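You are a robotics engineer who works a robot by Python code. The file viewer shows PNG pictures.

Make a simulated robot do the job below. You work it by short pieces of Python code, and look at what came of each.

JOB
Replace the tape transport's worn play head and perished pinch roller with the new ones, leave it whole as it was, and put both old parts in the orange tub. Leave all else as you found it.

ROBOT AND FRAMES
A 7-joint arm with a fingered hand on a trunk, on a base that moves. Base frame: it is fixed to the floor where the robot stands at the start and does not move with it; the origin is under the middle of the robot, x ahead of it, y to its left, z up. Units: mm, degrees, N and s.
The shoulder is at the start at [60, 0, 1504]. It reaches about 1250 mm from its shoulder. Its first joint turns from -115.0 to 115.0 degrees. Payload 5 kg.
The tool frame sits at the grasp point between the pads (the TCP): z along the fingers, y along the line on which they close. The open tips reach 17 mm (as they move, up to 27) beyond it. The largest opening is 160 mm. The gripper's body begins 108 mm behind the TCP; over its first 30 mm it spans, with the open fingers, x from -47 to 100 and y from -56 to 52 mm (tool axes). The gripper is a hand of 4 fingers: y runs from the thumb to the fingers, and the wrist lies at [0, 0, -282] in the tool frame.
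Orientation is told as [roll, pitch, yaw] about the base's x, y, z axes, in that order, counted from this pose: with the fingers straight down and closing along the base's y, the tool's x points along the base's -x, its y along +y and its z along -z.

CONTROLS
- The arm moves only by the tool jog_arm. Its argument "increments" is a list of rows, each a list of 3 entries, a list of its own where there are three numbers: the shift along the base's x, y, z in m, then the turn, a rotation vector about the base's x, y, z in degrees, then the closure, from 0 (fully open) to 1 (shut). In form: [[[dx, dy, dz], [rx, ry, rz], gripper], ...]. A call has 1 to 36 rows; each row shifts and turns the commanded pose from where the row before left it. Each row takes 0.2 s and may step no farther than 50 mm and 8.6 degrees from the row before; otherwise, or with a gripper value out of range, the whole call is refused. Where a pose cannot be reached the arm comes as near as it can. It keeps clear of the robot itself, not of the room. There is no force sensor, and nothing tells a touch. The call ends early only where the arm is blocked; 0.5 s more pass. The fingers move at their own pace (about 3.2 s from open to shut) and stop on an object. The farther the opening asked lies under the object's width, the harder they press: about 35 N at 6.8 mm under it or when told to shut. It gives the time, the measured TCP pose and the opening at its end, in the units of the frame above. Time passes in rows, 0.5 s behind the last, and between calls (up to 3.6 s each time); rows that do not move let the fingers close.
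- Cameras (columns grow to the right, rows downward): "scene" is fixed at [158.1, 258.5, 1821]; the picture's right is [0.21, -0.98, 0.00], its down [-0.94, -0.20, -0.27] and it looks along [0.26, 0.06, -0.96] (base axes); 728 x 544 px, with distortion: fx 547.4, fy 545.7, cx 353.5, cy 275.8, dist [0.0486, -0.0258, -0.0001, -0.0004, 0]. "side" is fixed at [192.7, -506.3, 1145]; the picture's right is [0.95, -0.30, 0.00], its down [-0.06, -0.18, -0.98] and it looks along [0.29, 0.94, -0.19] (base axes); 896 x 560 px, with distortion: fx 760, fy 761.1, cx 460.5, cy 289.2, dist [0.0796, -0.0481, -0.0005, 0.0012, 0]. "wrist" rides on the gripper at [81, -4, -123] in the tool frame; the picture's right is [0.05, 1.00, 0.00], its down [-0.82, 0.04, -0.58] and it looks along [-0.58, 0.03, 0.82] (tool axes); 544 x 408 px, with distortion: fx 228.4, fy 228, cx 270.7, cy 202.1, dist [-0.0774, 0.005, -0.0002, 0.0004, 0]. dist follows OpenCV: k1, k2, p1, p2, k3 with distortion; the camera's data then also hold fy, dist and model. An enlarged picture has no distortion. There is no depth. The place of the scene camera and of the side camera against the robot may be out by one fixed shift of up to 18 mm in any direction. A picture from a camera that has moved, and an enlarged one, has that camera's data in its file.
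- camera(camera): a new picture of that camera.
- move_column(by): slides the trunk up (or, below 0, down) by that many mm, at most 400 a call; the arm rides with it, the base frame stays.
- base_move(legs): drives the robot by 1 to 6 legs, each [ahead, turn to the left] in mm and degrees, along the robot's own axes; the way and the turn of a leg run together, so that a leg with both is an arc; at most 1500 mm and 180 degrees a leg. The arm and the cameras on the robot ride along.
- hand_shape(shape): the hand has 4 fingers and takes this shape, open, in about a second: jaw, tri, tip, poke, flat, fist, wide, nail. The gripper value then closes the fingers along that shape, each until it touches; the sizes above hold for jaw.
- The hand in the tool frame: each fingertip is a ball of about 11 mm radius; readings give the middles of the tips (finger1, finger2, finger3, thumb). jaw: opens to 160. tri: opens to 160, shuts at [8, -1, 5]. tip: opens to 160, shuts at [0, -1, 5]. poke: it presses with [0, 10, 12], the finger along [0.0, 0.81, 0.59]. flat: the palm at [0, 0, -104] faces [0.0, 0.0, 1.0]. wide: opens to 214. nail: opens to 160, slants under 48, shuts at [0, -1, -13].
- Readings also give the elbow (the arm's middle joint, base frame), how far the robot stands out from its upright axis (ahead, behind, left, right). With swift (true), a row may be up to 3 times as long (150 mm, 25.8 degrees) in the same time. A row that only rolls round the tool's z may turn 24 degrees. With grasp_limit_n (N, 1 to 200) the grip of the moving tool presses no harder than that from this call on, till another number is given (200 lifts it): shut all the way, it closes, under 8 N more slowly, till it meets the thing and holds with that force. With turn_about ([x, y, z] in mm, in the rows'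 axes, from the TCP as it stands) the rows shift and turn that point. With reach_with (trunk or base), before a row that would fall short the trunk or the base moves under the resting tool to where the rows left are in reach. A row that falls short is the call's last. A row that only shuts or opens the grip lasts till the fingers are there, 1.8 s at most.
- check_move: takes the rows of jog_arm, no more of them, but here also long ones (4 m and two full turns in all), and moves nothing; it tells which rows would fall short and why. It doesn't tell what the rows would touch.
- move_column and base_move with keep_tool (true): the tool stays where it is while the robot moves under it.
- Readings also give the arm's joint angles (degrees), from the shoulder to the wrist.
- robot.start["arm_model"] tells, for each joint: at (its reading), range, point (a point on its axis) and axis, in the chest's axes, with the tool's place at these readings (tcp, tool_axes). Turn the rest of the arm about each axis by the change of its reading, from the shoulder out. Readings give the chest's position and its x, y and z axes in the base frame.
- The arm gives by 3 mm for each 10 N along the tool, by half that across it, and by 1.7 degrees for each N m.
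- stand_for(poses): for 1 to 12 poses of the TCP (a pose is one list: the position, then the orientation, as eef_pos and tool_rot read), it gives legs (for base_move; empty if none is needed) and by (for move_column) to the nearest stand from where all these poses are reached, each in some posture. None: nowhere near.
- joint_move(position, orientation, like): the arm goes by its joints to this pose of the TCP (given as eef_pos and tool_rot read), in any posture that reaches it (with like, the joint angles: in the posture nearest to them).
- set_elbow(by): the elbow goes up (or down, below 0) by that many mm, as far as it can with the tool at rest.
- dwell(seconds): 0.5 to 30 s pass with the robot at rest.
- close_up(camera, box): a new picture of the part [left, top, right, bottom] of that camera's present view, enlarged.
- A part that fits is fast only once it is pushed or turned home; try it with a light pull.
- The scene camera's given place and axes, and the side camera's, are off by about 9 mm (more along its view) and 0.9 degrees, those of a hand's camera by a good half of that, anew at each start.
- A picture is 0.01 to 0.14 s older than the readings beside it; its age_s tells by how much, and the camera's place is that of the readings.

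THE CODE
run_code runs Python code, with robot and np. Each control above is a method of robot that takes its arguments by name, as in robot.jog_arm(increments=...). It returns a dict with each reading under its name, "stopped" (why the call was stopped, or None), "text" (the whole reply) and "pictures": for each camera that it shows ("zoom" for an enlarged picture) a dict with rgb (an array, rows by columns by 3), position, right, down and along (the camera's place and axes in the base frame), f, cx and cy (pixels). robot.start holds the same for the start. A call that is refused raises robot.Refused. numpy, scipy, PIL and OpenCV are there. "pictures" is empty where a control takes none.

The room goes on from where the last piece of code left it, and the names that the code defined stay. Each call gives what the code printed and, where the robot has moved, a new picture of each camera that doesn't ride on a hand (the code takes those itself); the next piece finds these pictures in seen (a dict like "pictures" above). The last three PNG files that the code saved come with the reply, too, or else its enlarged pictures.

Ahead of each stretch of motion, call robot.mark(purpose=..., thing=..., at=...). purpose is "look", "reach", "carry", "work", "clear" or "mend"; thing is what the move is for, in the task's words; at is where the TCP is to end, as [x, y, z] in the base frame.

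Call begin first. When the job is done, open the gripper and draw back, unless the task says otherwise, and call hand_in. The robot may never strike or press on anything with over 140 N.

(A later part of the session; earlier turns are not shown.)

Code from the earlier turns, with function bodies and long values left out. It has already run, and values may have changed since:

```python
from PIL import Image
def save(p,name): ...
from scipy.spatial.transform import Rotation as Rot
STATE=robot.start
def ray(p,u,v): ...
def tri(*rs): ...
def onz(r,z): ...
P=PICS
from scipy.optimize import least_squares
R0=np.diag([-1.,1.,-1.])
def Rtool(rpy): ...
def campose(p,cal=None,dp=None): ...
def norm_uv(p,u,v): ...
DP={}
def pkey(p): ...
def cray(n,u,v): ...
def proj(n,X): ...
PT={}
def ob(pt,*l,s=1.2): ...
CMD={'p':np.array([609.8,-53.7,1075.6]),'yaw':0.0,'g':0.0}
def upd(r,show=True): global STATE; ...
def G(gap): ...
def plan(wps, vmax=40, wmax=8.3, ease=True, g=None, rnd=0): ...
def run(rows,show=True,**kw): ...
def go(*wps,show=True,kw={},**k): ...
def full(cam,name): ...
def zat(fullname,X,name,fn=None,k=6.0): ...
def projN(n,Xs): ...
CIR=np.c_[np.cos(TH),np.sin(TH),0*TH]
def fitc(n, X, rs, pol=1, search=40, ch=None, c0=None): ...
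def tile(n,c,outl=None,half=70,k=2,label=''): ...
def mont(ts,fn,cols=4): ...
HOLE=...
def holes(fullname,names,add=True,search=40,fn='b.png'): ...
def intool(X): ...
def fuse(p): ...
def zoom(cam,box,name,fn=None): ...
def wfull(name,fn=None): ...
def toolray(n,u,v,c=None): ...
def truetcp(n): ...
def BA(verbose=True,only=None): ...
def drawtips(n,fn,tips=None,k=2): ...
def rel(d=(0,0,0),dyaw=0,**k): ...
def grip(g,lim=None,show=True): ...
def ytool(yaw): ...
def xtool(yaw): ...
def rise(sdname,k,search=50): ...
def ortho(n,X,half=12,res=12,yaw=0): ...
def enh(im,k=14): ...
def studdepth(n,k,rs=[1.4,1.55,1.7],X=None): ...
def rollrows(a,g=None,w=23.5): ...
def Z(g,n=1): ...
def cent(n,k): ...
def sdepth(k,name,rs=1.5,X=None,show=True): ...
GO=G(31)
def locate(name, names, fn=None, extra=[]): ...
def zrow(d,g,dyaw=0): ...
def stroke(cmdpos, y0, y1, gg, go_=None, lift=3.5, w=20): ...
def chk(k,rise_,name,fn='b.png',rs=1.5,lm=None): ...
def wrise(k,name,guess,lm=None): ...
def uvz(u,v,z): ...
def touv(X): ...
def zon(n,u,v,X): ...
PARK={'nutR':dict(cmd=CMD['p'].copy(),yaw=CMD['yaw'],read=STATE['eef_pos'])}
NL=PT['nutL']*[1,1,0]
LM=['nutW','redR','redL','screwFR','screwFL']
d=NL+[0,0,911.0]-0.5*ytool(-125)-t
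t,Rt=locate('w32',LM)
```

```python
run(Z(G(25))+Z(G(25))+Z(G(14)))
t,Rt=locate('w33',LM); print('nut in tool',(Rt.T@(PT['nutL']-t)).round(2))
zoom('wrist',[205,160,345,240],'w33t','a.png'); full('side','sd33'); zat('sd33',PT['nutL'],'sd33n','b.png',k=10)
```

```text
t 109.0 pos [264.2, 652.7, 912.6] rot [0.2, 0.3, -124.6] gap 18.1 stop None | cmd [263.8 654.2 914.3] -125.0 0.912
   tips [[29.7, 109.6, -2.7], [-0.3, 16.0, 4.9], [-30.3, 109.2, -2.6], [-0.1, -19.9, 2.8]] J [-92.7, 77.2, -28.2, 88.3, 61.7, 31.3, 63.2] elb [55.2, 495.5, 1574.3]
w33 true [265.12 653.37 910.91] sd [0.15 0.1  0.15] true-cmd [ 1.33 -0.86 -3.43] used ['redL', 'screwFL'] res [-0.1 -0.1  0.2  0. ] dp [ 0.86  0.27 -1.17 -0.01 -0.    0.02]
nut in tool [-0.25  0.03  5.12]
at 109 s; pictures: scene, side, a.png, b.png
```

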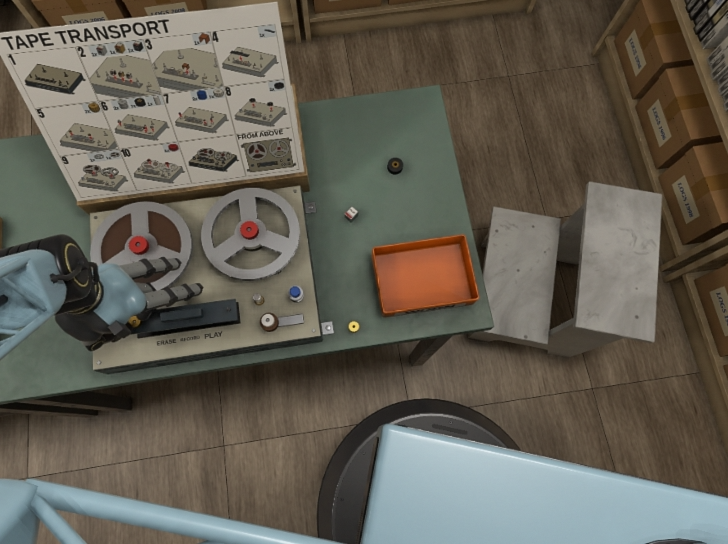

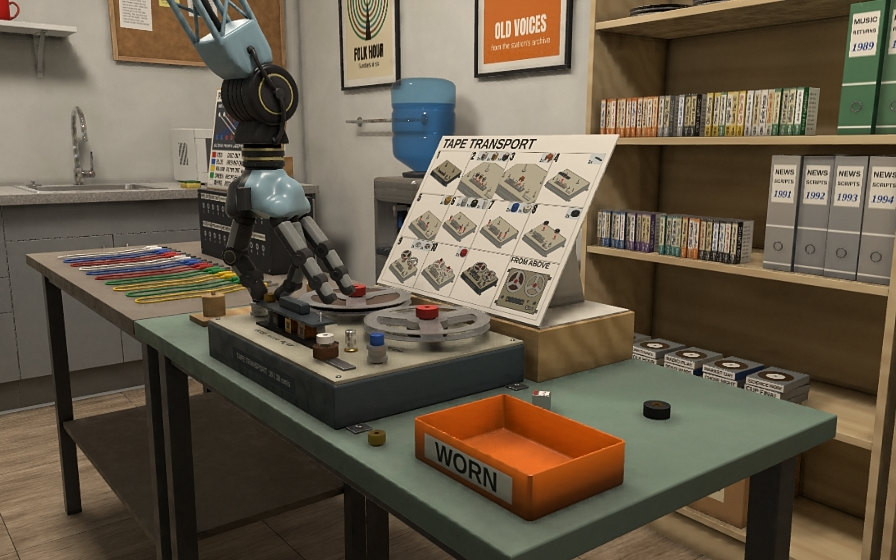

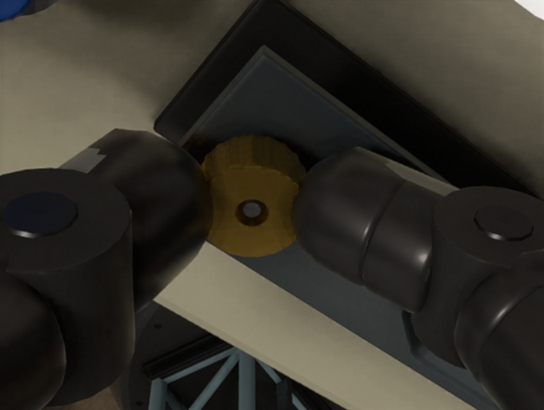

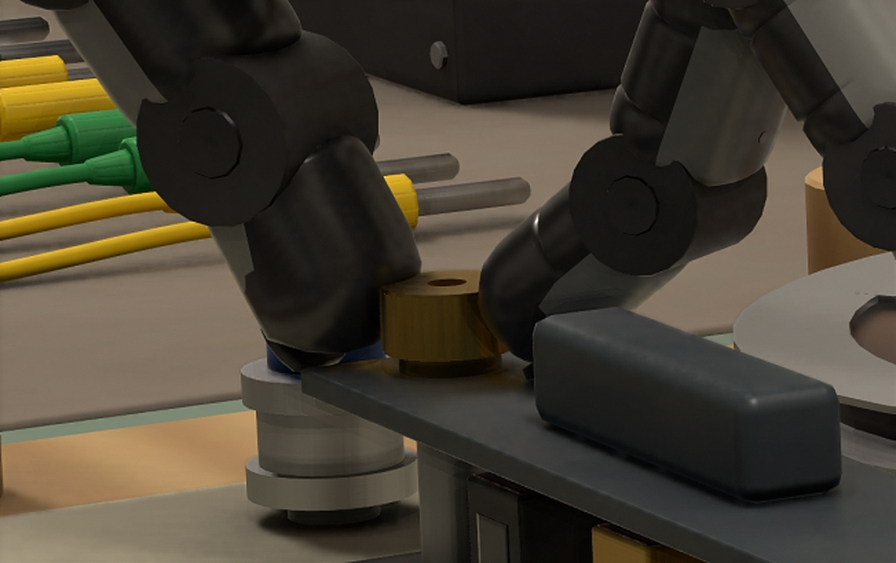

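```python
run(zrow([0,0,.6],G(14),4)+[[[0,0,0],[0,0,a],G(14)] for a in [8,10,10,10,8]])
rz,nt,s,tl=wrise('nutL','w34',.1); ts=[sdepth('nutL','w34b')]
assert abs(nt[0])<1.5 and s>.6
run(rollrows(75,w=14))
rz,nt,s,tl=wrise('nutL','w35',.3); ts.append(sdepth('nutL','w35b')); mont(ts,'b.png'); zoom('wrist',[205,160,345,240],'w35t','a.png')
```

```text
t 110.6 pos [265.4, 651.6, 912.0] rot [0.3, 0.0, -74.4] gap 17.1 stop None | cmd [263.8 654.2 914.9] -75.0 0.912
   tips [[29.9, 93.4, 4.4], [0.0, 16.3, 5.7], [-30.2, 95.2, 5.5], [-0.1, -19.9, 2.8]] J [-86.2, 74.7, -19.0, 88.1, 46.9, 25.2, 21.8] elb [103.3, 491.5, 1597.7]
w34 true [264.69 652.12 911.47] sd [0.39 0.83 0.48] true-cmd [ 0.9  -2.12 -3.46] used ['nutW', 'screwFR'] res [ 0.3  0.1 -0.4 -0.3] dp [-0.35  0.29 -0.77  0.02  0.01 -0.02]
    nutL rise 0.59 side [-0.53 -0.18] r 2.83 s 1.56 in tool [0.88 0.03 5.09]
w34b nutL stud depth 1.04 contrast 117.6 hole r 2.82
t 112.5 pos [258.8, 652.5, 913.7] rot [0.1, 0.5, 0.4] gap 15.8 stop None | cmd [263.8 654.2 914.9] -0.0 0.912
   tips [[29.9, 93.4, 4.4], [0.0, 16.3, 5.7], [-30.2, 95.2, 5.5], [0.4, -17.5, 3.4]] J [-77.1, 72.4, -6.4, 88.4, 19.2, 20.3, -33.0] elb [171.3, 475.5, 1614.6]
w35 true [260.44 652.38 913.02] sd [0.11 0.14 0.18] true-cmd [-3.35 -1.85 -1.92] used ['nutW', 'redL', 'screwFL'] res [ 0.4 -0.2  0.   0.7 -0.3 -0.2] dp [ 0.77 -0.02 -0.19  0.05 -0.03  0.04]
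    nutL rise 0.2 side [-0.01  0.08] r 2.85 s 0.98 in tool [-4.65  0.8   7.  ]
w35b nutL stud depth 1.26 contrast 41.0 hole r 2.85
at 113 s; pictures: scene, side, b.png, a.png
```

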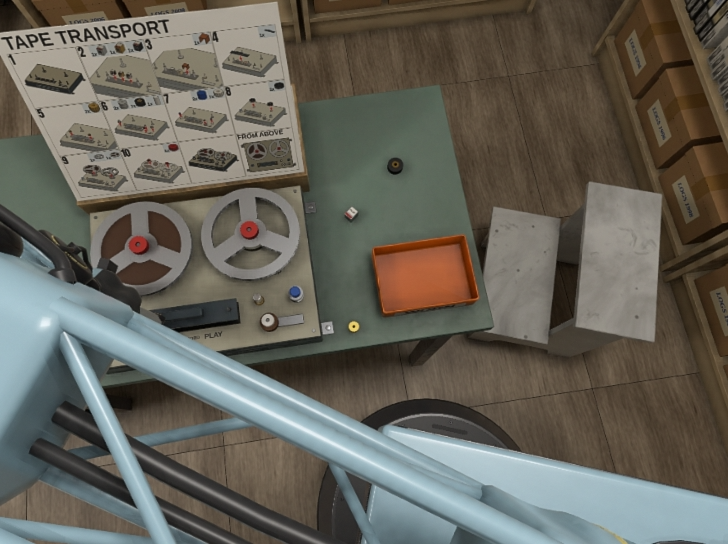

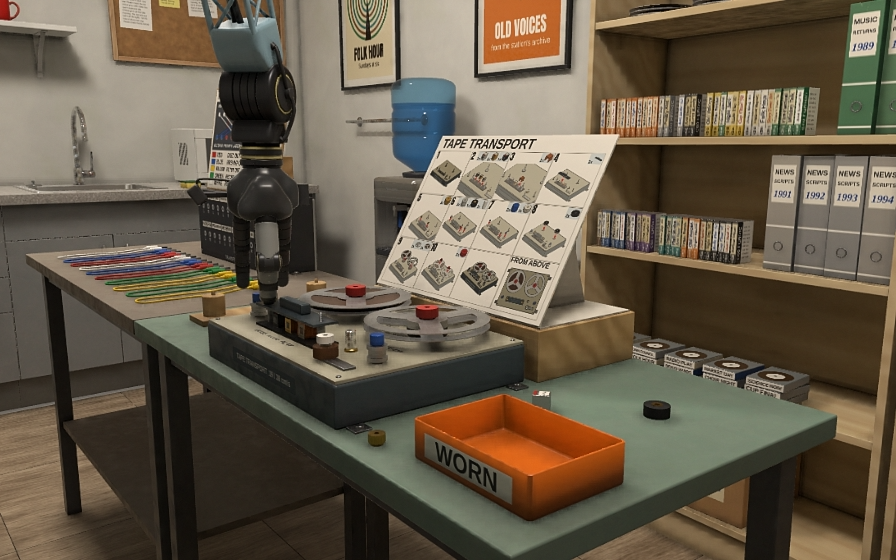

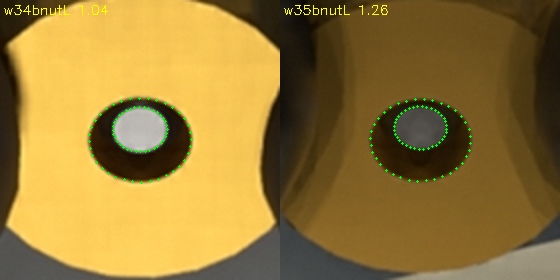

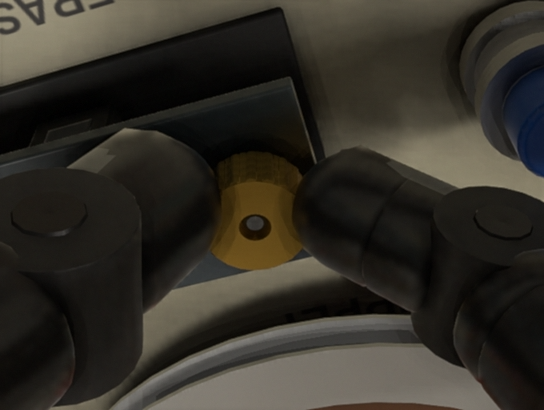

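```python
run(Z(G(26))+zrow([0,0,-0.4],G(26))+Z(G(26))+Z(G(14)))
rz,nt,s,tl=wrise('nutL','w36',.3)
assert abs(nt[0])<1.3 and nt[2]<6.6 and s>.6
run(rollrows(150,w=18))
rz,nt,s,tl=wrise('nutL','w37',.6); mont([sdepth('nutL','w37b')],'b.png'); zoom('wrist',[205,160,345,240],'w37t','a.png')
```

```text
t 115.1 pos [265.1, 652.9, 912.8] rot [0.1, 0.0, 0.4] gap 17.7 stop None | cmd [263.8 654.2 914.5] -0.0 0.912
   tips [[30.5, 106.0, -0.3], [0.0, 16.3, 5.7], [-29.7, 110.6, -3.7], [-0.1, -19.6, 2.6]] J [-77.2, 72.5, -6.8, 88.4, 19.0, 20.1, -32.9] elb [170.1, 476.5, 1613.6]
w36 true [265.78 652.43 912.21] sd [0.11 0.16 0.2 ] true-cmd [ 1.99 -1.8  -2.33] used ['nutW', 'redL', 'screwFL'] res [ 0.7 -0.5 -0.4  1.2 -0.2 -0.4] dp [ 0.53  0.01 -0.52  0.15 -0.03  0.01]
    nutL rise -0.0 side [-0.01  0.15] r 2.85 s 0.91 in tool [0.76 0.86 6.42]
t 117.5 pos [262.7, 652.7, 911.7] rot [0.1, 0.2, 150.4] gap 17.6 stop None | cmd [263.8 654.2 914.5] 150.0 0.912
   tips [[29.9, 104.5, 0.2], [0.0, 16.3, 5.7], [-30.2, 94.3, 4.8], [-0.1, -19.6, 2.6]] J [-59.6, 74.1, 17.6, 88.1, -43.8, 25.1, -134.6] elb [293.6, 431.9, 1600.9]
w37 true [264.76 653.62 912.84] sd [0.37 0.5  0.79] true-cmd [ 0.97 -0.61 -1.69] used ['redL'] res [-0.1 -0.1] dp [ 1.32  0.14  0.59  0.   -0.01 -0.  ]
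    nutL rise 0.5 side [-0.18 -0.38] r 2.86 s 1.03 in tool [0.47 0.69 6.56]
w37b nutL stud depth 1.56 contrast 54.4 hole r 2.86
at 117 s; pictures: scene, side, b.png, a.png
```

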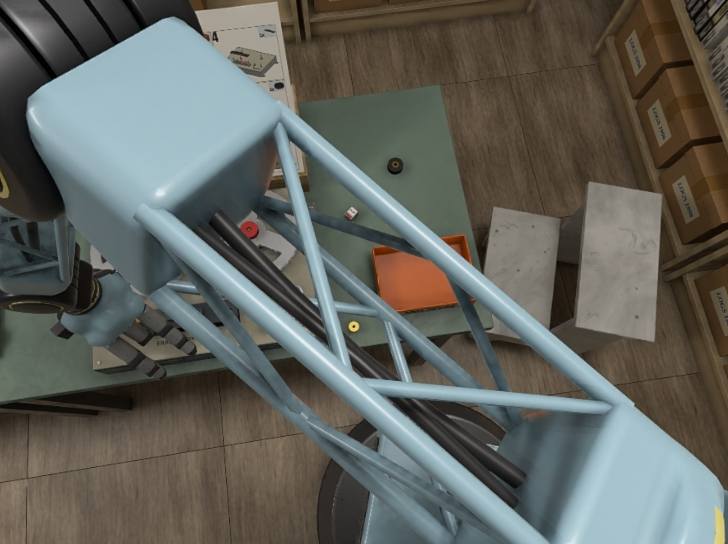

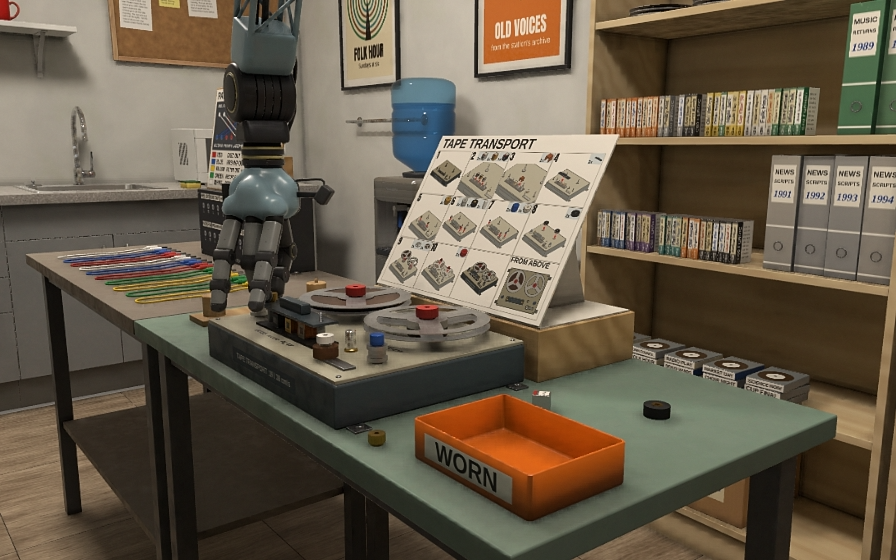

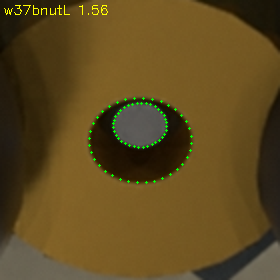

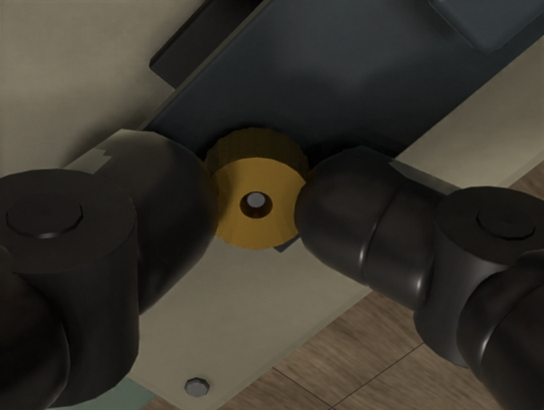

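```python
def stroke(cmdpos,y0,y1,gg,go_=None,lift=3.5,w=20,settle=1):
    go_=GO if go_ is None else go_
    cmdpos=np.array(cmdpos,float); s=np.sign(y0-CMD['yaw']); up=cmdpos+[0,0,lift]-CMD['p']
    a=Z(go_)+zrow(up,go_,5*s)+rollrows(y0-CMD['yaw']-13*s,go_,w=23)+zrow([0,0,-lift*.7],go_,6*s)+zrow([0,0,-lift*.3],go_,2*s)+Z(go_,settle)+Z(gg)
    b=rollrows(y1-y0,gg,w=w)
    if len(a+b)<=36: return run(a+b)
    run(a,False); assert abs(STATE['eef_pos'][2]-(cmdpos[2]-2.6))<3.2, STATE['eef_pos']
    return run(b)
def sd_val(k,name,rise_,rs=1.5):
    import io,contextlib
    f=io.StringIO()
    with contextlib.redirect_stdout(f): tl=sdepth(k,name,rs=rs,X=PT[k]+[0,0,rise_])
    s=f.getvalue(); print('   ',s.strip()); w=s.split(); return float(w[4]),float(w[6]),tl
rz=.64; ts=[]
for i in range(2):
    stroke([263.8,654.3,915.1+(.2 if i else 0)],-127,168,G(14),w=21,settle=0)
    r2,nt,s,tl=wrise('nutL','w38_%d'%i,rz+.65); d,cn,tl=sd_val('nutL','w38b%d'%i,rz+.65); ts.append(tl)
    dz=d-.92-rz; rz=d-.92
    if abs(dz-.65)>.2 or abs(nt[0])>2 or s<.6: break
mont(ts,'b.png'); zoom('wrist',[205,160,345,240],'w38t','a.png')
```

```text
t 126.7 pos [265.0, 652.2, 912.2] rot [0.3, 0.3, 168.9] gap 18.0 stop None | cmd [263.8 654.3 915.1] 168.0 0.912
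   tips [[30.0, 107.7, -2.5], [-0.7, 15.9, 5.7], [-30.0, 108.0, -1.0], [-0.1, -19.6, 2.6]] J [-57.1, 74.7, 21.1, 88.3, -50.3, 27.2, -148.7] elb [311.8, 423.0, 1594.4]
w38_0 true [264.88 652.79 912.52] sd [0.9 0.9 0.9] true-cmd [ 1.08 -1.51 -2.58] used [] res [] dp [0. 0. 0. 0. 0. 0.]
    nutL rise 0.67 side [-0.07 -0.51] r 2.85 s 0.68 in tool [0.08 0.09 6.06]
    w38b0 nutL stud depth 2.24 contrast 22.5 hole r 2.85
t 136.0 pos [265.0, 652.7, 912.0] rot [0.3, 0.2, 168.8] gap 17.4 stop None | cmd [263.8 654.3 915.3] 168.0 0.912
   tips [[29.9, 94.5, 3.9], [0.7, 17.3, 4.6], [-29.6, 95.2, 4.4], [-0.1, -19.6, 2.6]] J [-57.4, 75.1, 20.7, 87.9, -49.8, 27.0, -149.0] elb [309.5, 424.8, 1595.1]
w38_1 true [264.87 653.29 912.32] sd [0.9 0.9 0.9] true-cmd [ 1.07 -1.01 -2.98] used [] res [] dp [0. 0. 0. 0. 0. 0.]
    nutL rise 1.14 side [-0.05 -0.39] r 2.85 s 0.68 in tool [0.19 0.46 5.39]
    w38b1 nutL stud depth 2.88 contrast 16.0 hole r 2.85
at 136 s; pictures: scene, side, b.png, a.png
```

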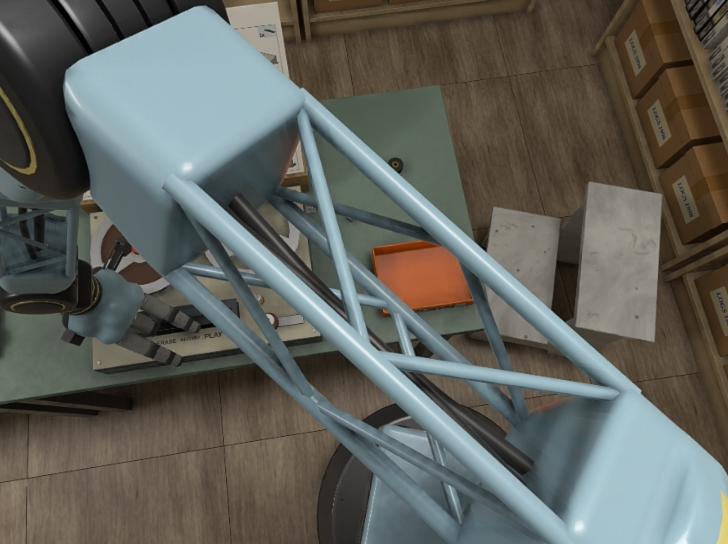

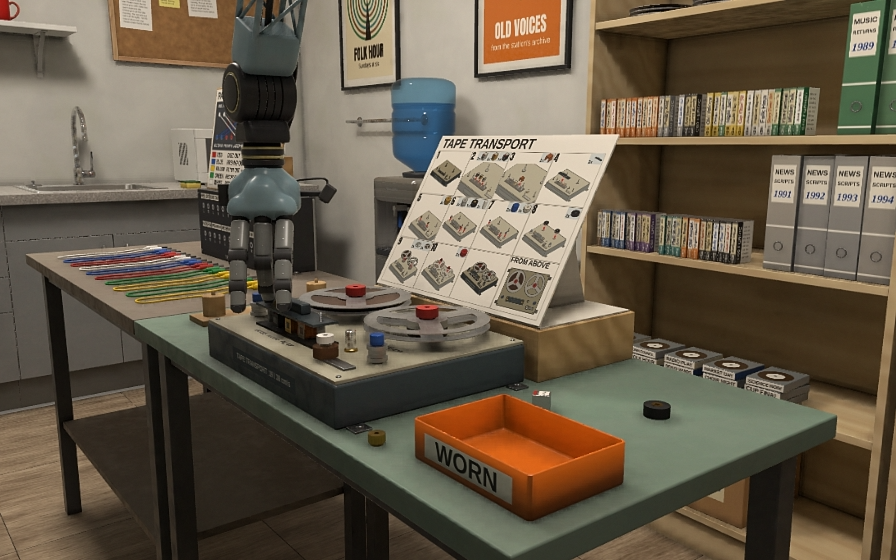

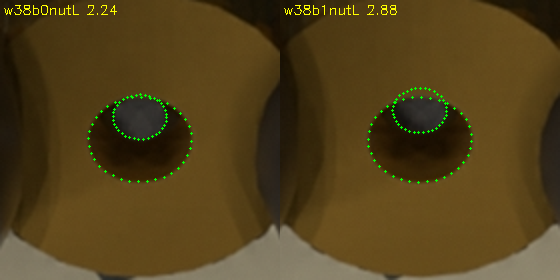

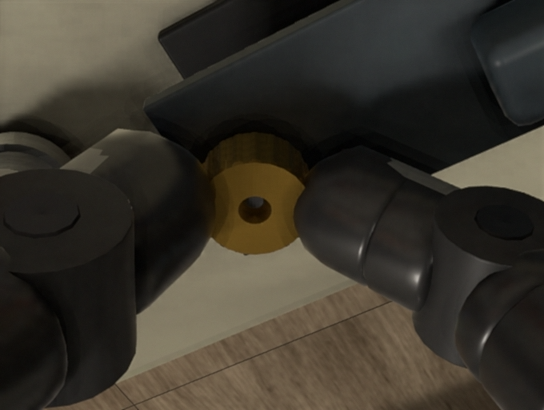

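```python
ts=[]
for i in range(2):
    stroke([263.8,654.3,915.6+.5*i],-127,168,G(14),w=21,settle=0)
    r2,nt,s,tl=wrise('nutL','w39_%d'%i,rz+.65); d,cn,tl=sd_val('nutL','w39b%d'%i,rz+.65); ts.append(tl)
    dz=d-.92-rz; rz=d-.92
    if abs(dz-.65)>.2 or abs(nt[0])>2 or s<.6: break
mont(ts,'b.png'); zoom('wrist',[205,160,345,240],'w39t','a.png')
```

```text
t 145.2 pos [264.0, 654.0, 912.9] rot [0.4, -0.1, 168.4] gap 17.0 stop None | cmd [263.8 654.3 915.6] 168.0 0.912
   tips [[29.7, 94.4, 4.9], [0.7, 17.3, 4.6], [-30.2, 94.2, 4.9], [-0.6, -19.0, 4.5]] J [-57.0, 75.2, 21.0, 87.8, -49.3, 27.1, -149.3] elb [315.2, 422.2, 1593.6]
w39_0 true [263.94 654.   913.2 ] sd [0.9 0.9 0.9] true-cmd [ 0.14 -0.3  -2.4 ] used [] res [] dp [0. 0. 0. 0. 0. 0.]
    nutL rise 3.92 side [-0.03 -0.25] r 2.84 s 0.76 in tool [1.27 0.83 3.49]
    w39b0 nutL stud depth 3.42 contrast 9.2 hole r 2.84
t 154.6 pos [265.5, 652.3, 914.1] rot [0.5, -0.1, 168.7] gap 16.2 stop None | cmd [263.8 654.3 916.1] 168.0 0.912
   tips [[29.6, 95.1, 4.1], [0.3, 16.6, 6.3], [-30.1, 95.5, 4.3], [-0.3, -19.6, 4.3]] J [-57.2, 75.0, 20.8, 87.8, -48.7, 27.2, -150.1] elb [310.5, 424.7, 1597.2]
w39_1 true [265.3  652.67 914.02] sd [0.9 0.9 0.9] true-cmd [ 1.5  -1.63 -2.08] used [] res [] dp [0. 0. 0. 0. 0. 0.]
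    nutL rise 2.67 side [-0.1 -0.8] r 2.86 s 0.75 in tool [-0.3   0.32  5.55]
    w39b1 nutL stud depth 3.24 contrast 7.0 hole r 2.86
at 155 s; pictures: scene, side, b.png, a.png
```

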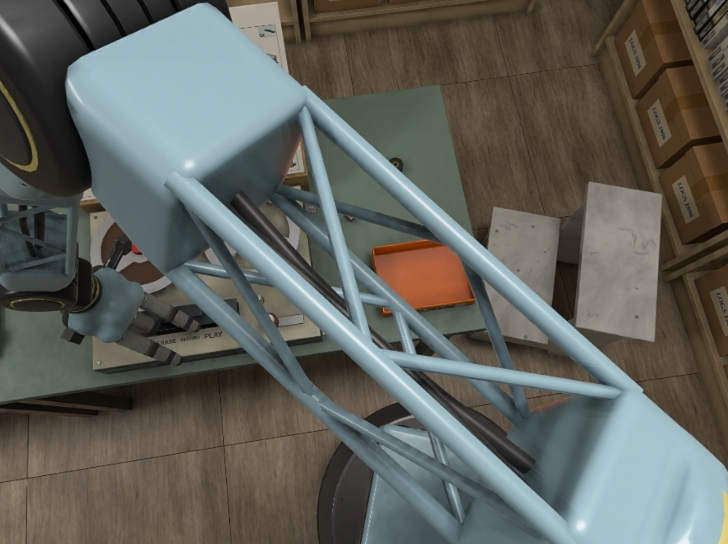

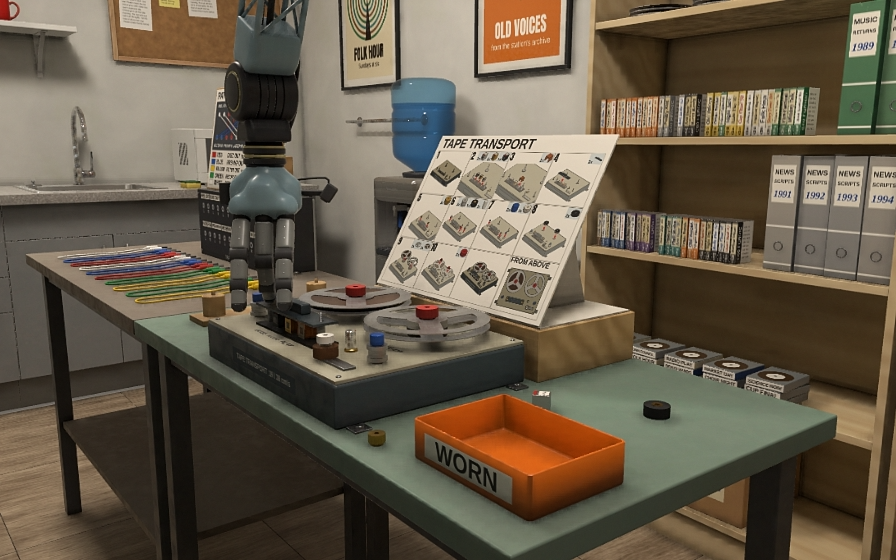

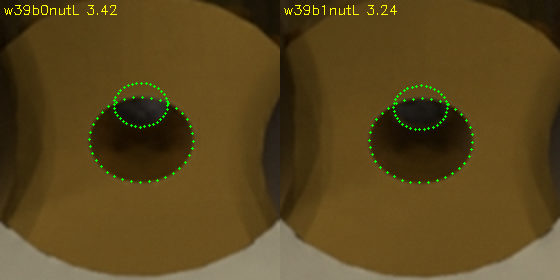

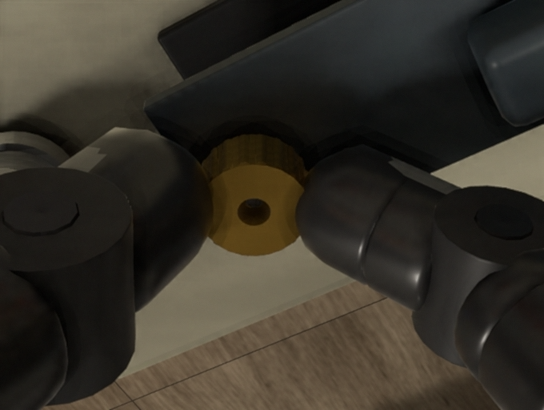

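```python
robot.mark(purpose='carry',thing='left brass nut (off its stud)',at=[265,653,935])
run([[[0,0,z/1000],[0,0,0],CMD['g']] for z in [1.5,2.5,3,3,4,4,2]])
wfull('w40'); zoom('wrist',[205,160,345,240],'w40t','a.png')
```

```text
t 156.7 pos [264.0, 652.5, 934.2] rot [0.5, -0.1, 168.0] gap 16.2 stop None | cmd [263.8 654.3 936.1] 168.0 0.912
   tips [[29.6, 95.1, 4.1], [0.3, 16.6, 6.3], [-30.1, 95.5, 4.3], [-0.3, -19.6, 4.3]] J [-56.8, 73.0, 21.3, 89.4, -48.2, 27.7, -149.7] elb [311.7, 420.7, 1613.5]
at 157 s; pictures: scene, side, a.png
```

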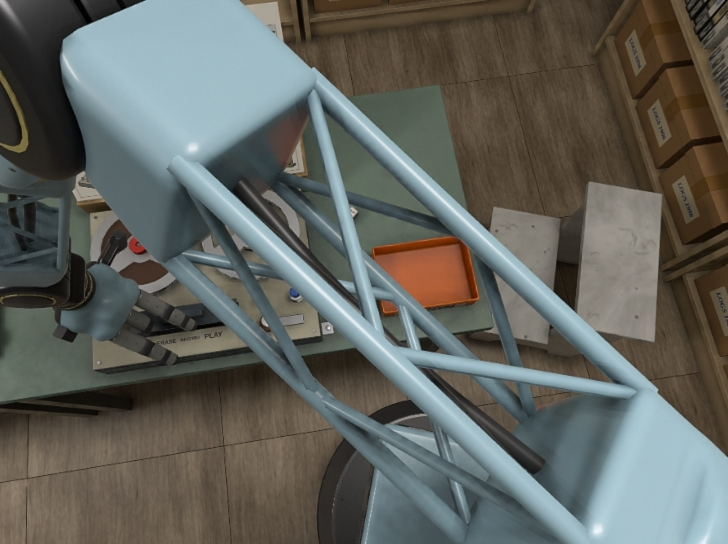

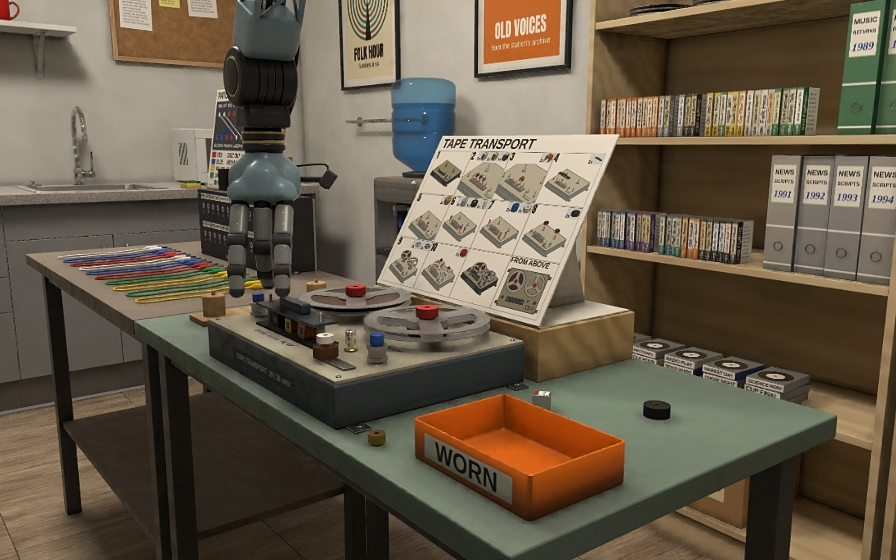

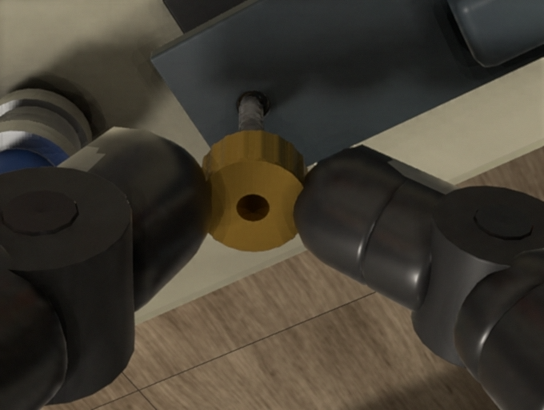

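```python
SP2=uvz(209,20,0)
robot.mark(purpose='carry',thing='left brass nut (to the table)',at=[round(SP2[0]),round(SP2[1]),820])
go((CMD['p']+[0,0,12],165),(SP2+[0,0,948],110.4),(SP2+[0,0,832],110.4),rnd=25,vmax=38)
wfull('w41'); zoom('wrist',[205,160,345,240],'w41t','a.png'); full('side','sd41'); zat('sd41',SP2+[0,0,820],'sd41n','b.png')
```

```text
t 160.1 pos [411.3, 317.7, 830.8] rot [0.4, -0.1, 110.8] gap 16.8 stop None | cmd [410.9 317.9 832. ] 110.4 0.912
   tips [[29.6, 95.1, 4.1], [0.3, 16.6, 6.3], [-30.1, 95.5, 4.3], [-0.1, -20.3, 2.3]] J [-46.8, 77.5, -5.1, 110.6, -34.3, -9.3, -120.9] elb [401.3, 364.2, 1570.6]
at 160 s; pictures: scene, side, a.png, b.png
```

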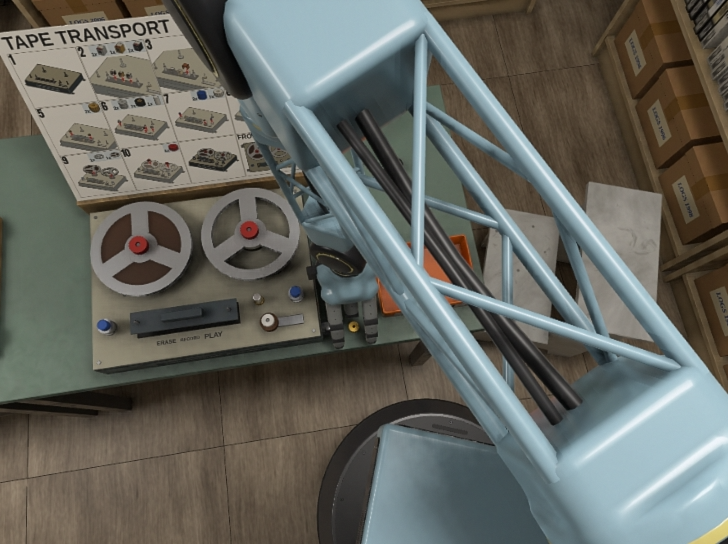

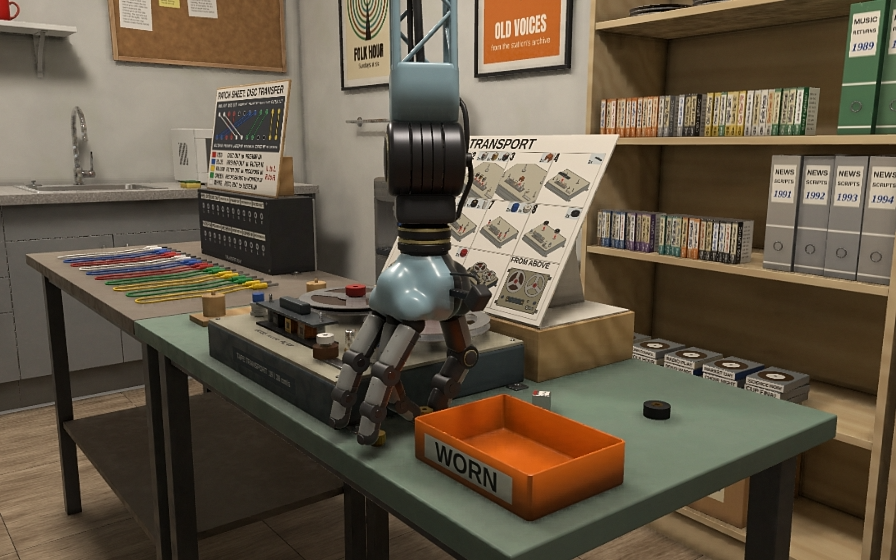

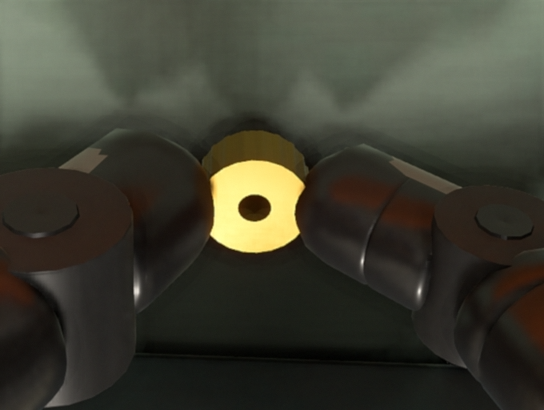

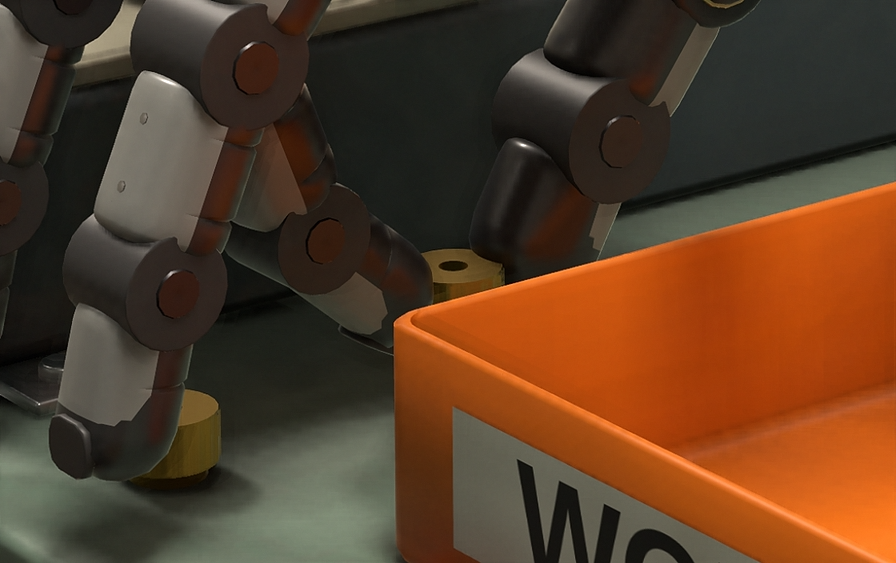

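```python
X,e=tri(cray('w41t',254,207),cray('sd41n',453,266)); print(X,e)
rel((0,0,812.2-X[2]),vmax=6)
robot.mark(purpose='clear',thing='left brass nut (on the table)',at=[411,318,945])
grip(GO)
wfull('w42'); zoom('wrist',[205,160,345,240],'w42t','c.png')
c,r,o,s=fitc('w42t',[X[0],X[1],811.9],HOLE['nutL']); Xp=onz(cray('w42t',*c),811.9); print(c,r,s,Xp)
PARK['nutL']=dict(cmd=CMD['p'].copy(),yaw=CMD['yaw'],read=STATE['eef_pos'],X=Xp,px=c)
CV=uvz(-78,0,0)
robot.mark(purpose='reach',thing='head cover (by its handle)',at=[round(CV[0]),round(CV[1]),912])
go((CMD['p']*[1,1,0]+[0,0,950],110.4),(CV+[-1,1,950],110.0),(CV+[-1,1,932],110.0),rnd=25,vmax=40)
t,Rt=locate('w43',LM)
zoom('wrist',[170,90,370,290],'w43t','a.png'); full('side','sd43'); zat('sd43',CV+[0,0,900],'sd43n','b.png')
```

```text
[411.69521169 317.95312392 823.44578912] [0.3751224462467587, 0.3751224462467621]
t 161.2 pos [412.4, 316.1, 819.4] rot [0.4, -0.1, 110.8] gap 16.5 stop None | cmd [410.9 317.9 820.8] 110.4 0.912
   tips [[29.6, 95.1, 4.1], [0.3, 16.6, 6.3], [-30.1, 95.5, 4.3], [-0.1, -20.3, 2.3]] J [-46.9, 78.7, -5.3, 109.6, -34.3, -9.6, -120.8] elb [396.8, 364.5, 1560.9]
t 162.7 pos [412.5, 316.2, 819.6] rot [0.4, -0.1, 110.8] gap 32.7 stop None | cmd [410.9 317.9 820.8] 110.4 0.806
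   tips [[30.5, 123.4, -14.7], [-0.3, 26.2, 6.5], [-30.0, 123.6, -13.8], [0.4, -27.9, 3.8]] J [-46.9, 78.7, -5.3, 109.7, -34.3, -9.6, -120.8] elb [401.8, 364.0, 1560.5]
[254.14117336 203.71448682] 2.834546633942341 1.534007028662142 [412.39310876 316.58170593 811.9       ]
t 165.8 pos [292.5, 579.7, 929.5] rot [0.3, 0.1, 110.4] gap 32.8 stop None | cmd [291.2 581.  932. ] 110.0 0.806
   tips [[30.4, 124.1, -14.6], [-0.3, 26.2, 6.5], [-30.0, 124.0, -15.0], [0.4, -27.9, 3.8]] J [-62.1, 68.3, 6.9, 99.0, -25.6, 14.5, -110.5] elb [277.9, 428.6, 1646.6]
w43 true [292.94 580.13 929.6 ] sd [0.9 0.9 0.9] true-cmd [ 1.72 -0.84 -2.4 ] used [] res [] dp [0. 0. 0. 0. 0. 0.]
at 166 s; pictures: scene, side, c.png, a.png, b.png
```

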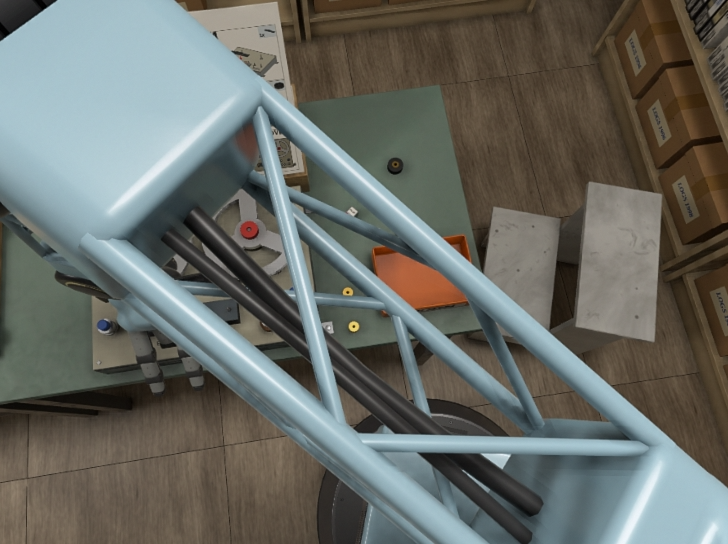

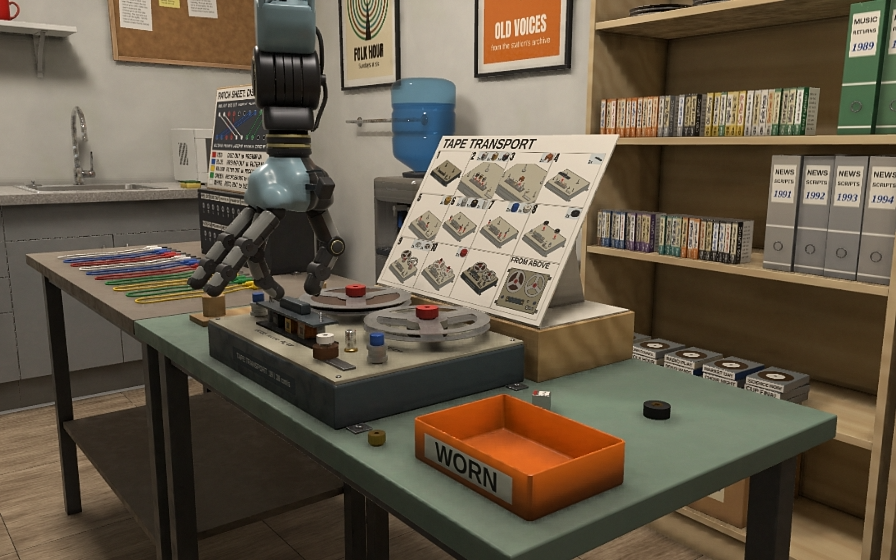

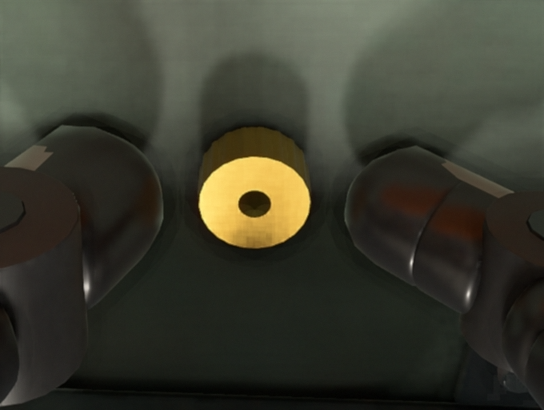

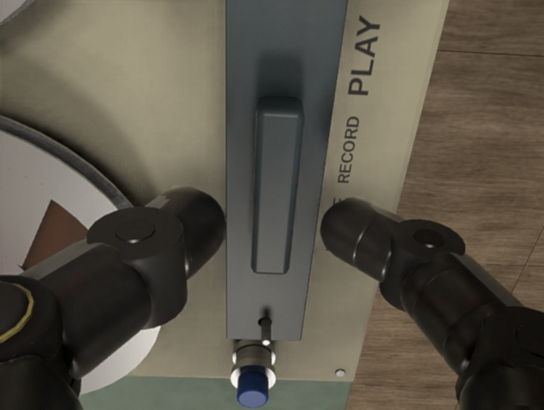

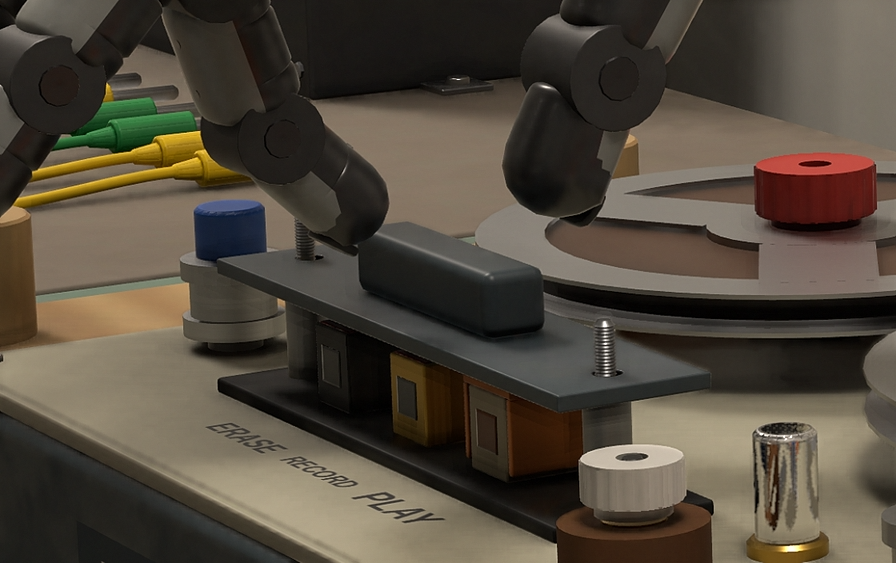

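```python
PT['studR']=PT['nutR']-[0,0,.92]; PT['studL']=PT['nutL']-[0,0,.92]; HOLE['studR']=HOLE['studL']=[1.4,1.6]
Image.fromarray(P['w43']['rgb']).resize((1088,816),Image.LANCZOS).save('a.png')
ts=[]
for k in ['studR','studL','screwFL','nutW']:
    print(k,proj('w43',PT[k]))
    n='w43'+k; zat('w43',PT[k],n); c=proj(n,PT[k]); ts.append(tile(n,c,projN(n,PT[k]+1.5*CIR),label=k))
mont(ts,'b.png')
zoom('wrist',[215,130,335,240],'w43h','c.png')
```

```text
studR [278.62831691  65.69577682]
studL [266.06681989 258.22146425]
screwFL [303.64543747 273.03214872]
nutW [343.02652171 -68.96844087]
at 166 s; pictures: a.png, b.png, c.png
```

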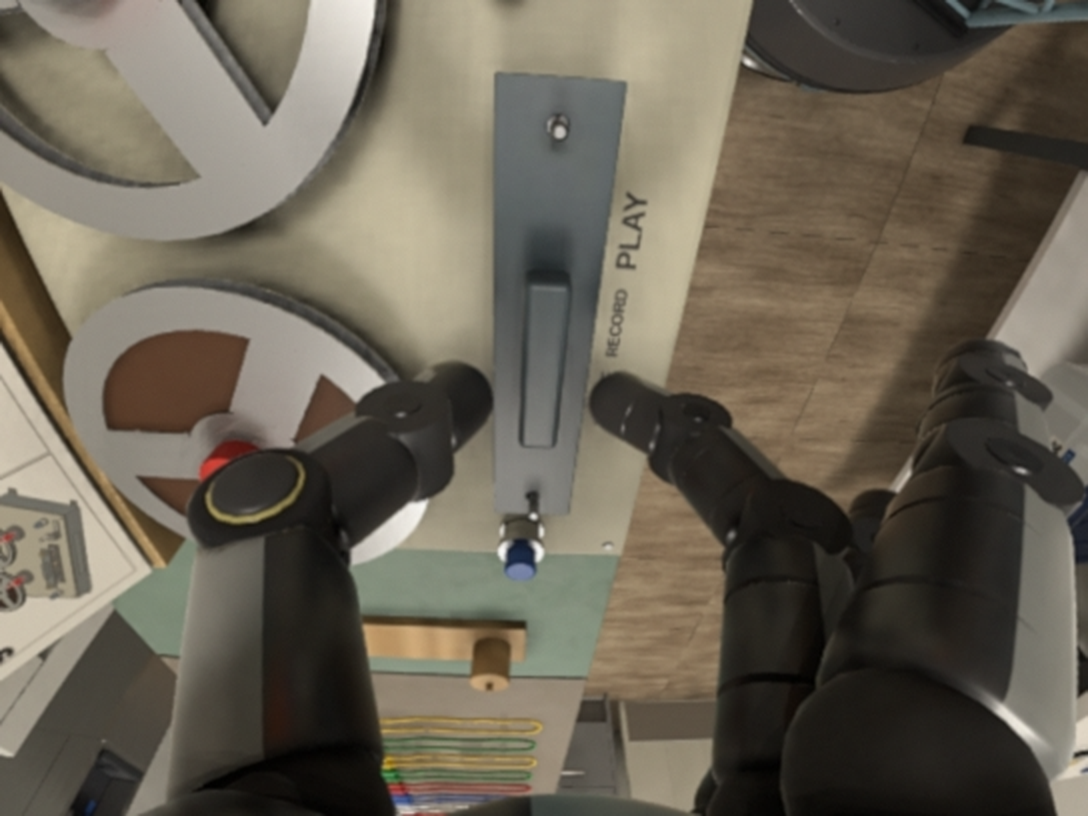

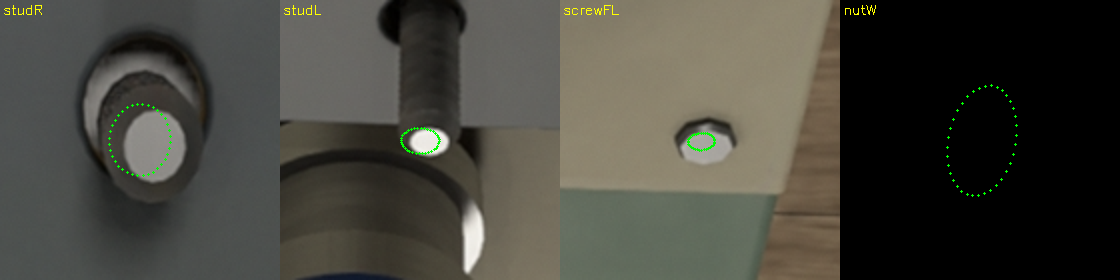

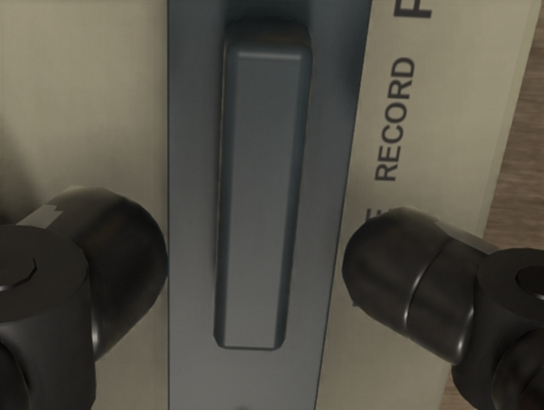

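```python
def locate(name,names,fn=None,quiet=False):
    wfull(name); L=[];ts=[]
    for k in names:
        u,v=proj(name,PT[k])
        if not(8<u<536 and 8<v<400): continue
        n=name+k; zat(name,PT[k],n); st=k.startswith('stud')
        c,r,o,s=fitc(n,PT[k],HOLE[k],search=28,pol=-1 if st else 1)
        ok=s>0.62 and abs(r-np.mean(HOLE[k]))<(0.25 if st else .4)
        ts.append(tile(n,c,o,label=k+(' ok' if ok else ' NO')+' %.2f %.2f'%(r,s)))
        if ok: L.append((n,c,PT[k],k))
    p=P[name]
    def f(d):
        o,Rm=campose(p,None,d); r=[d[:3]/.9,d[3:]/.07]
        for n,c,X,k in L:
            q=Rm.T@(X-o); r.append((q[:2]/q[2]-norm_uv(P[n],*c))*P[n]['f']/1.0)
        return np.concatenate(r)
    s=least_squares(f,np.zeros(6),loss='soft_l1',f_scale=2); DP[pkey(p)]=s.x; t,Rt=truetcp(name)
    sd=np.sqrt(np.diag(np.linalg.inv(s.jac.T@s.jac)))
    yaw=Rot.from_matrix(Rt@R0.T).as_euler('xyz',degrees=True)
    print(name,'true',t.round(2),'uv',touv(t)[:2].round(2),'rpy',yaw.round(2),'sd',sd[:3].round(2),'true-cmd',(t-CMD['p']).round(2),'used',[l[3] for l in L],'res',s.fun[6:].round(1))
    if fn and ts: mont(ts,fn,cols=5)
    return t,Rt
LM=['nutW','redR','redL','screwFR','screwFL','studR','studL']
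t,Rt=locate('w43',LM,'b.png')
for nm,(a,b),z in [('hNL',(237,57),906.5),('hNR',(301,59),906.5),('hFL',(225,348),906.5),('hFR',(275,349),906.5),('eL',(168,100),892.2),('eL2',(170,380),892.2),('eR',(365,50),892.2),('eR2',(321,380),892.2)]:
    print(nm,touv(onz(cray('w43h',a,b),z)).round(1))
print(touv(tri(cray('w43h',301,59),cray('sd43n',492,274))[0]))
```

```text
w43 true [293.71 580.17 929.71] uv [-77.67   1.46] rpy [  0.33   0.03 110.42] sd [0.09 0.09 0.24] true-cmd [ 2.48 -0.8  -2.29] used ['studR', 'studL'] res [-0.1 -0.  -0.   0. ]
hNL [-45.5   5.9 906.5]
hNR [-45.3  -5.4 906.5]
hFL [-112.3    5.7  906.5]
hFR [-112.    -5.4  906.5]
eL [-60.6  19.1 892.2]
eL2 [-135.7   19.   892.2]
eR [-48.3 -18.7 892.2]
eR2 [-133.9  -18.8  892.2]
[-44.42008093  -4.9500598  908.28174388]
at 166 s; pictures: b.png
```

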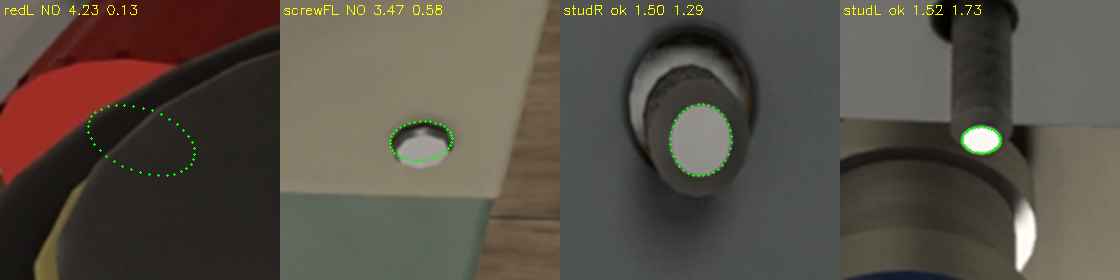

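```python
d=uvz(-77.8,0.6,911.7)-t
run(plan([(CMD['p']+d,110.0)],vmax=8,g=G(28))+Z(G(28))+Z(G(10)),grasp_limit_n=18)
t,Rt=locate('w44',LM); zoom('wrist',[205,160,345,240],'w44t','a.png')
PARK['cover_grip']=dict(cmd=CMD['p'].copy(),t=t,Rt=Rt)
robot.mark(purpose='carry',thing='head cover (off its studs)',at=[292,580,935])
run([[[0,0,z/1000],[0,0,0],CMD['g']] for z in [1,2,2.5,2]])
t,Rt=locate('w45',LM,'c.png'); full('side','sd45'); zat('sd45',CV+[0,0,900],'sd45n','b.png')
```

```text
t 168.7 pos [291.4, 578.7, 911.7] rot [0.3, 0.1, 110.4] gap 14.5 stop None | cmd [290.4 580.8 914. ] 110.0 0.938
   tips [[30.2, 106.8, -0.6], [0.8, 14.6, 4.8], [-30.3, 105.5, -0.9], [-0.5, -17.6, 3.1]] J [-62.5, 70.1, 6.5, 97.9, -25.9, 13.6, -110.1] elb [275.8, 431.5, 1630.3]
w44 true [292.22 579.19 911.93] uv [-77.27  -0.28] rpy [  0.42  -0.06 110.42] sd [0.07 0.08 0.18] true-cmd [ 1.85 -1.61 -2.06] used ['redL', 'screwFL', 'studR', 'studL'] res [ 0.4 -0.3  0.7  1.2 -0.3 -0.1 -0.4 -0.2]
t 170.0 pos [290.7, 579.2, 919.2] rot [0.3, 0.0, 110.4] gap 14.5 stop None | cmd [290.4 580.8 921.5] 110.0 0.938
   tips [[30.0, 94.7, 4.1], [0.8, 14.6, 4.8], [-30.4, 95.0, 3.7], [-0.5, -17.6, 3.1]] J [-62.4, 69.3, 6.7, 98.4, -26.0, 13.9, -110.1] elb [279.1, 428.7, 1639.5]
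w45 true [292.39 579.69 919.66] uv [-77.68   0.06] rpy [  0.31  -0.11 110.42] sd [0.08 0.08 0.23] true-cmd [ 2.02 -1.1  -1.83] used ['screwFL', 'studR', 'studL'] res [ 0.5  1.  -0.2  0.  -0.3 -0.7]
at 170 s; pictures: scene, side, a.png, c.png, b.png
```

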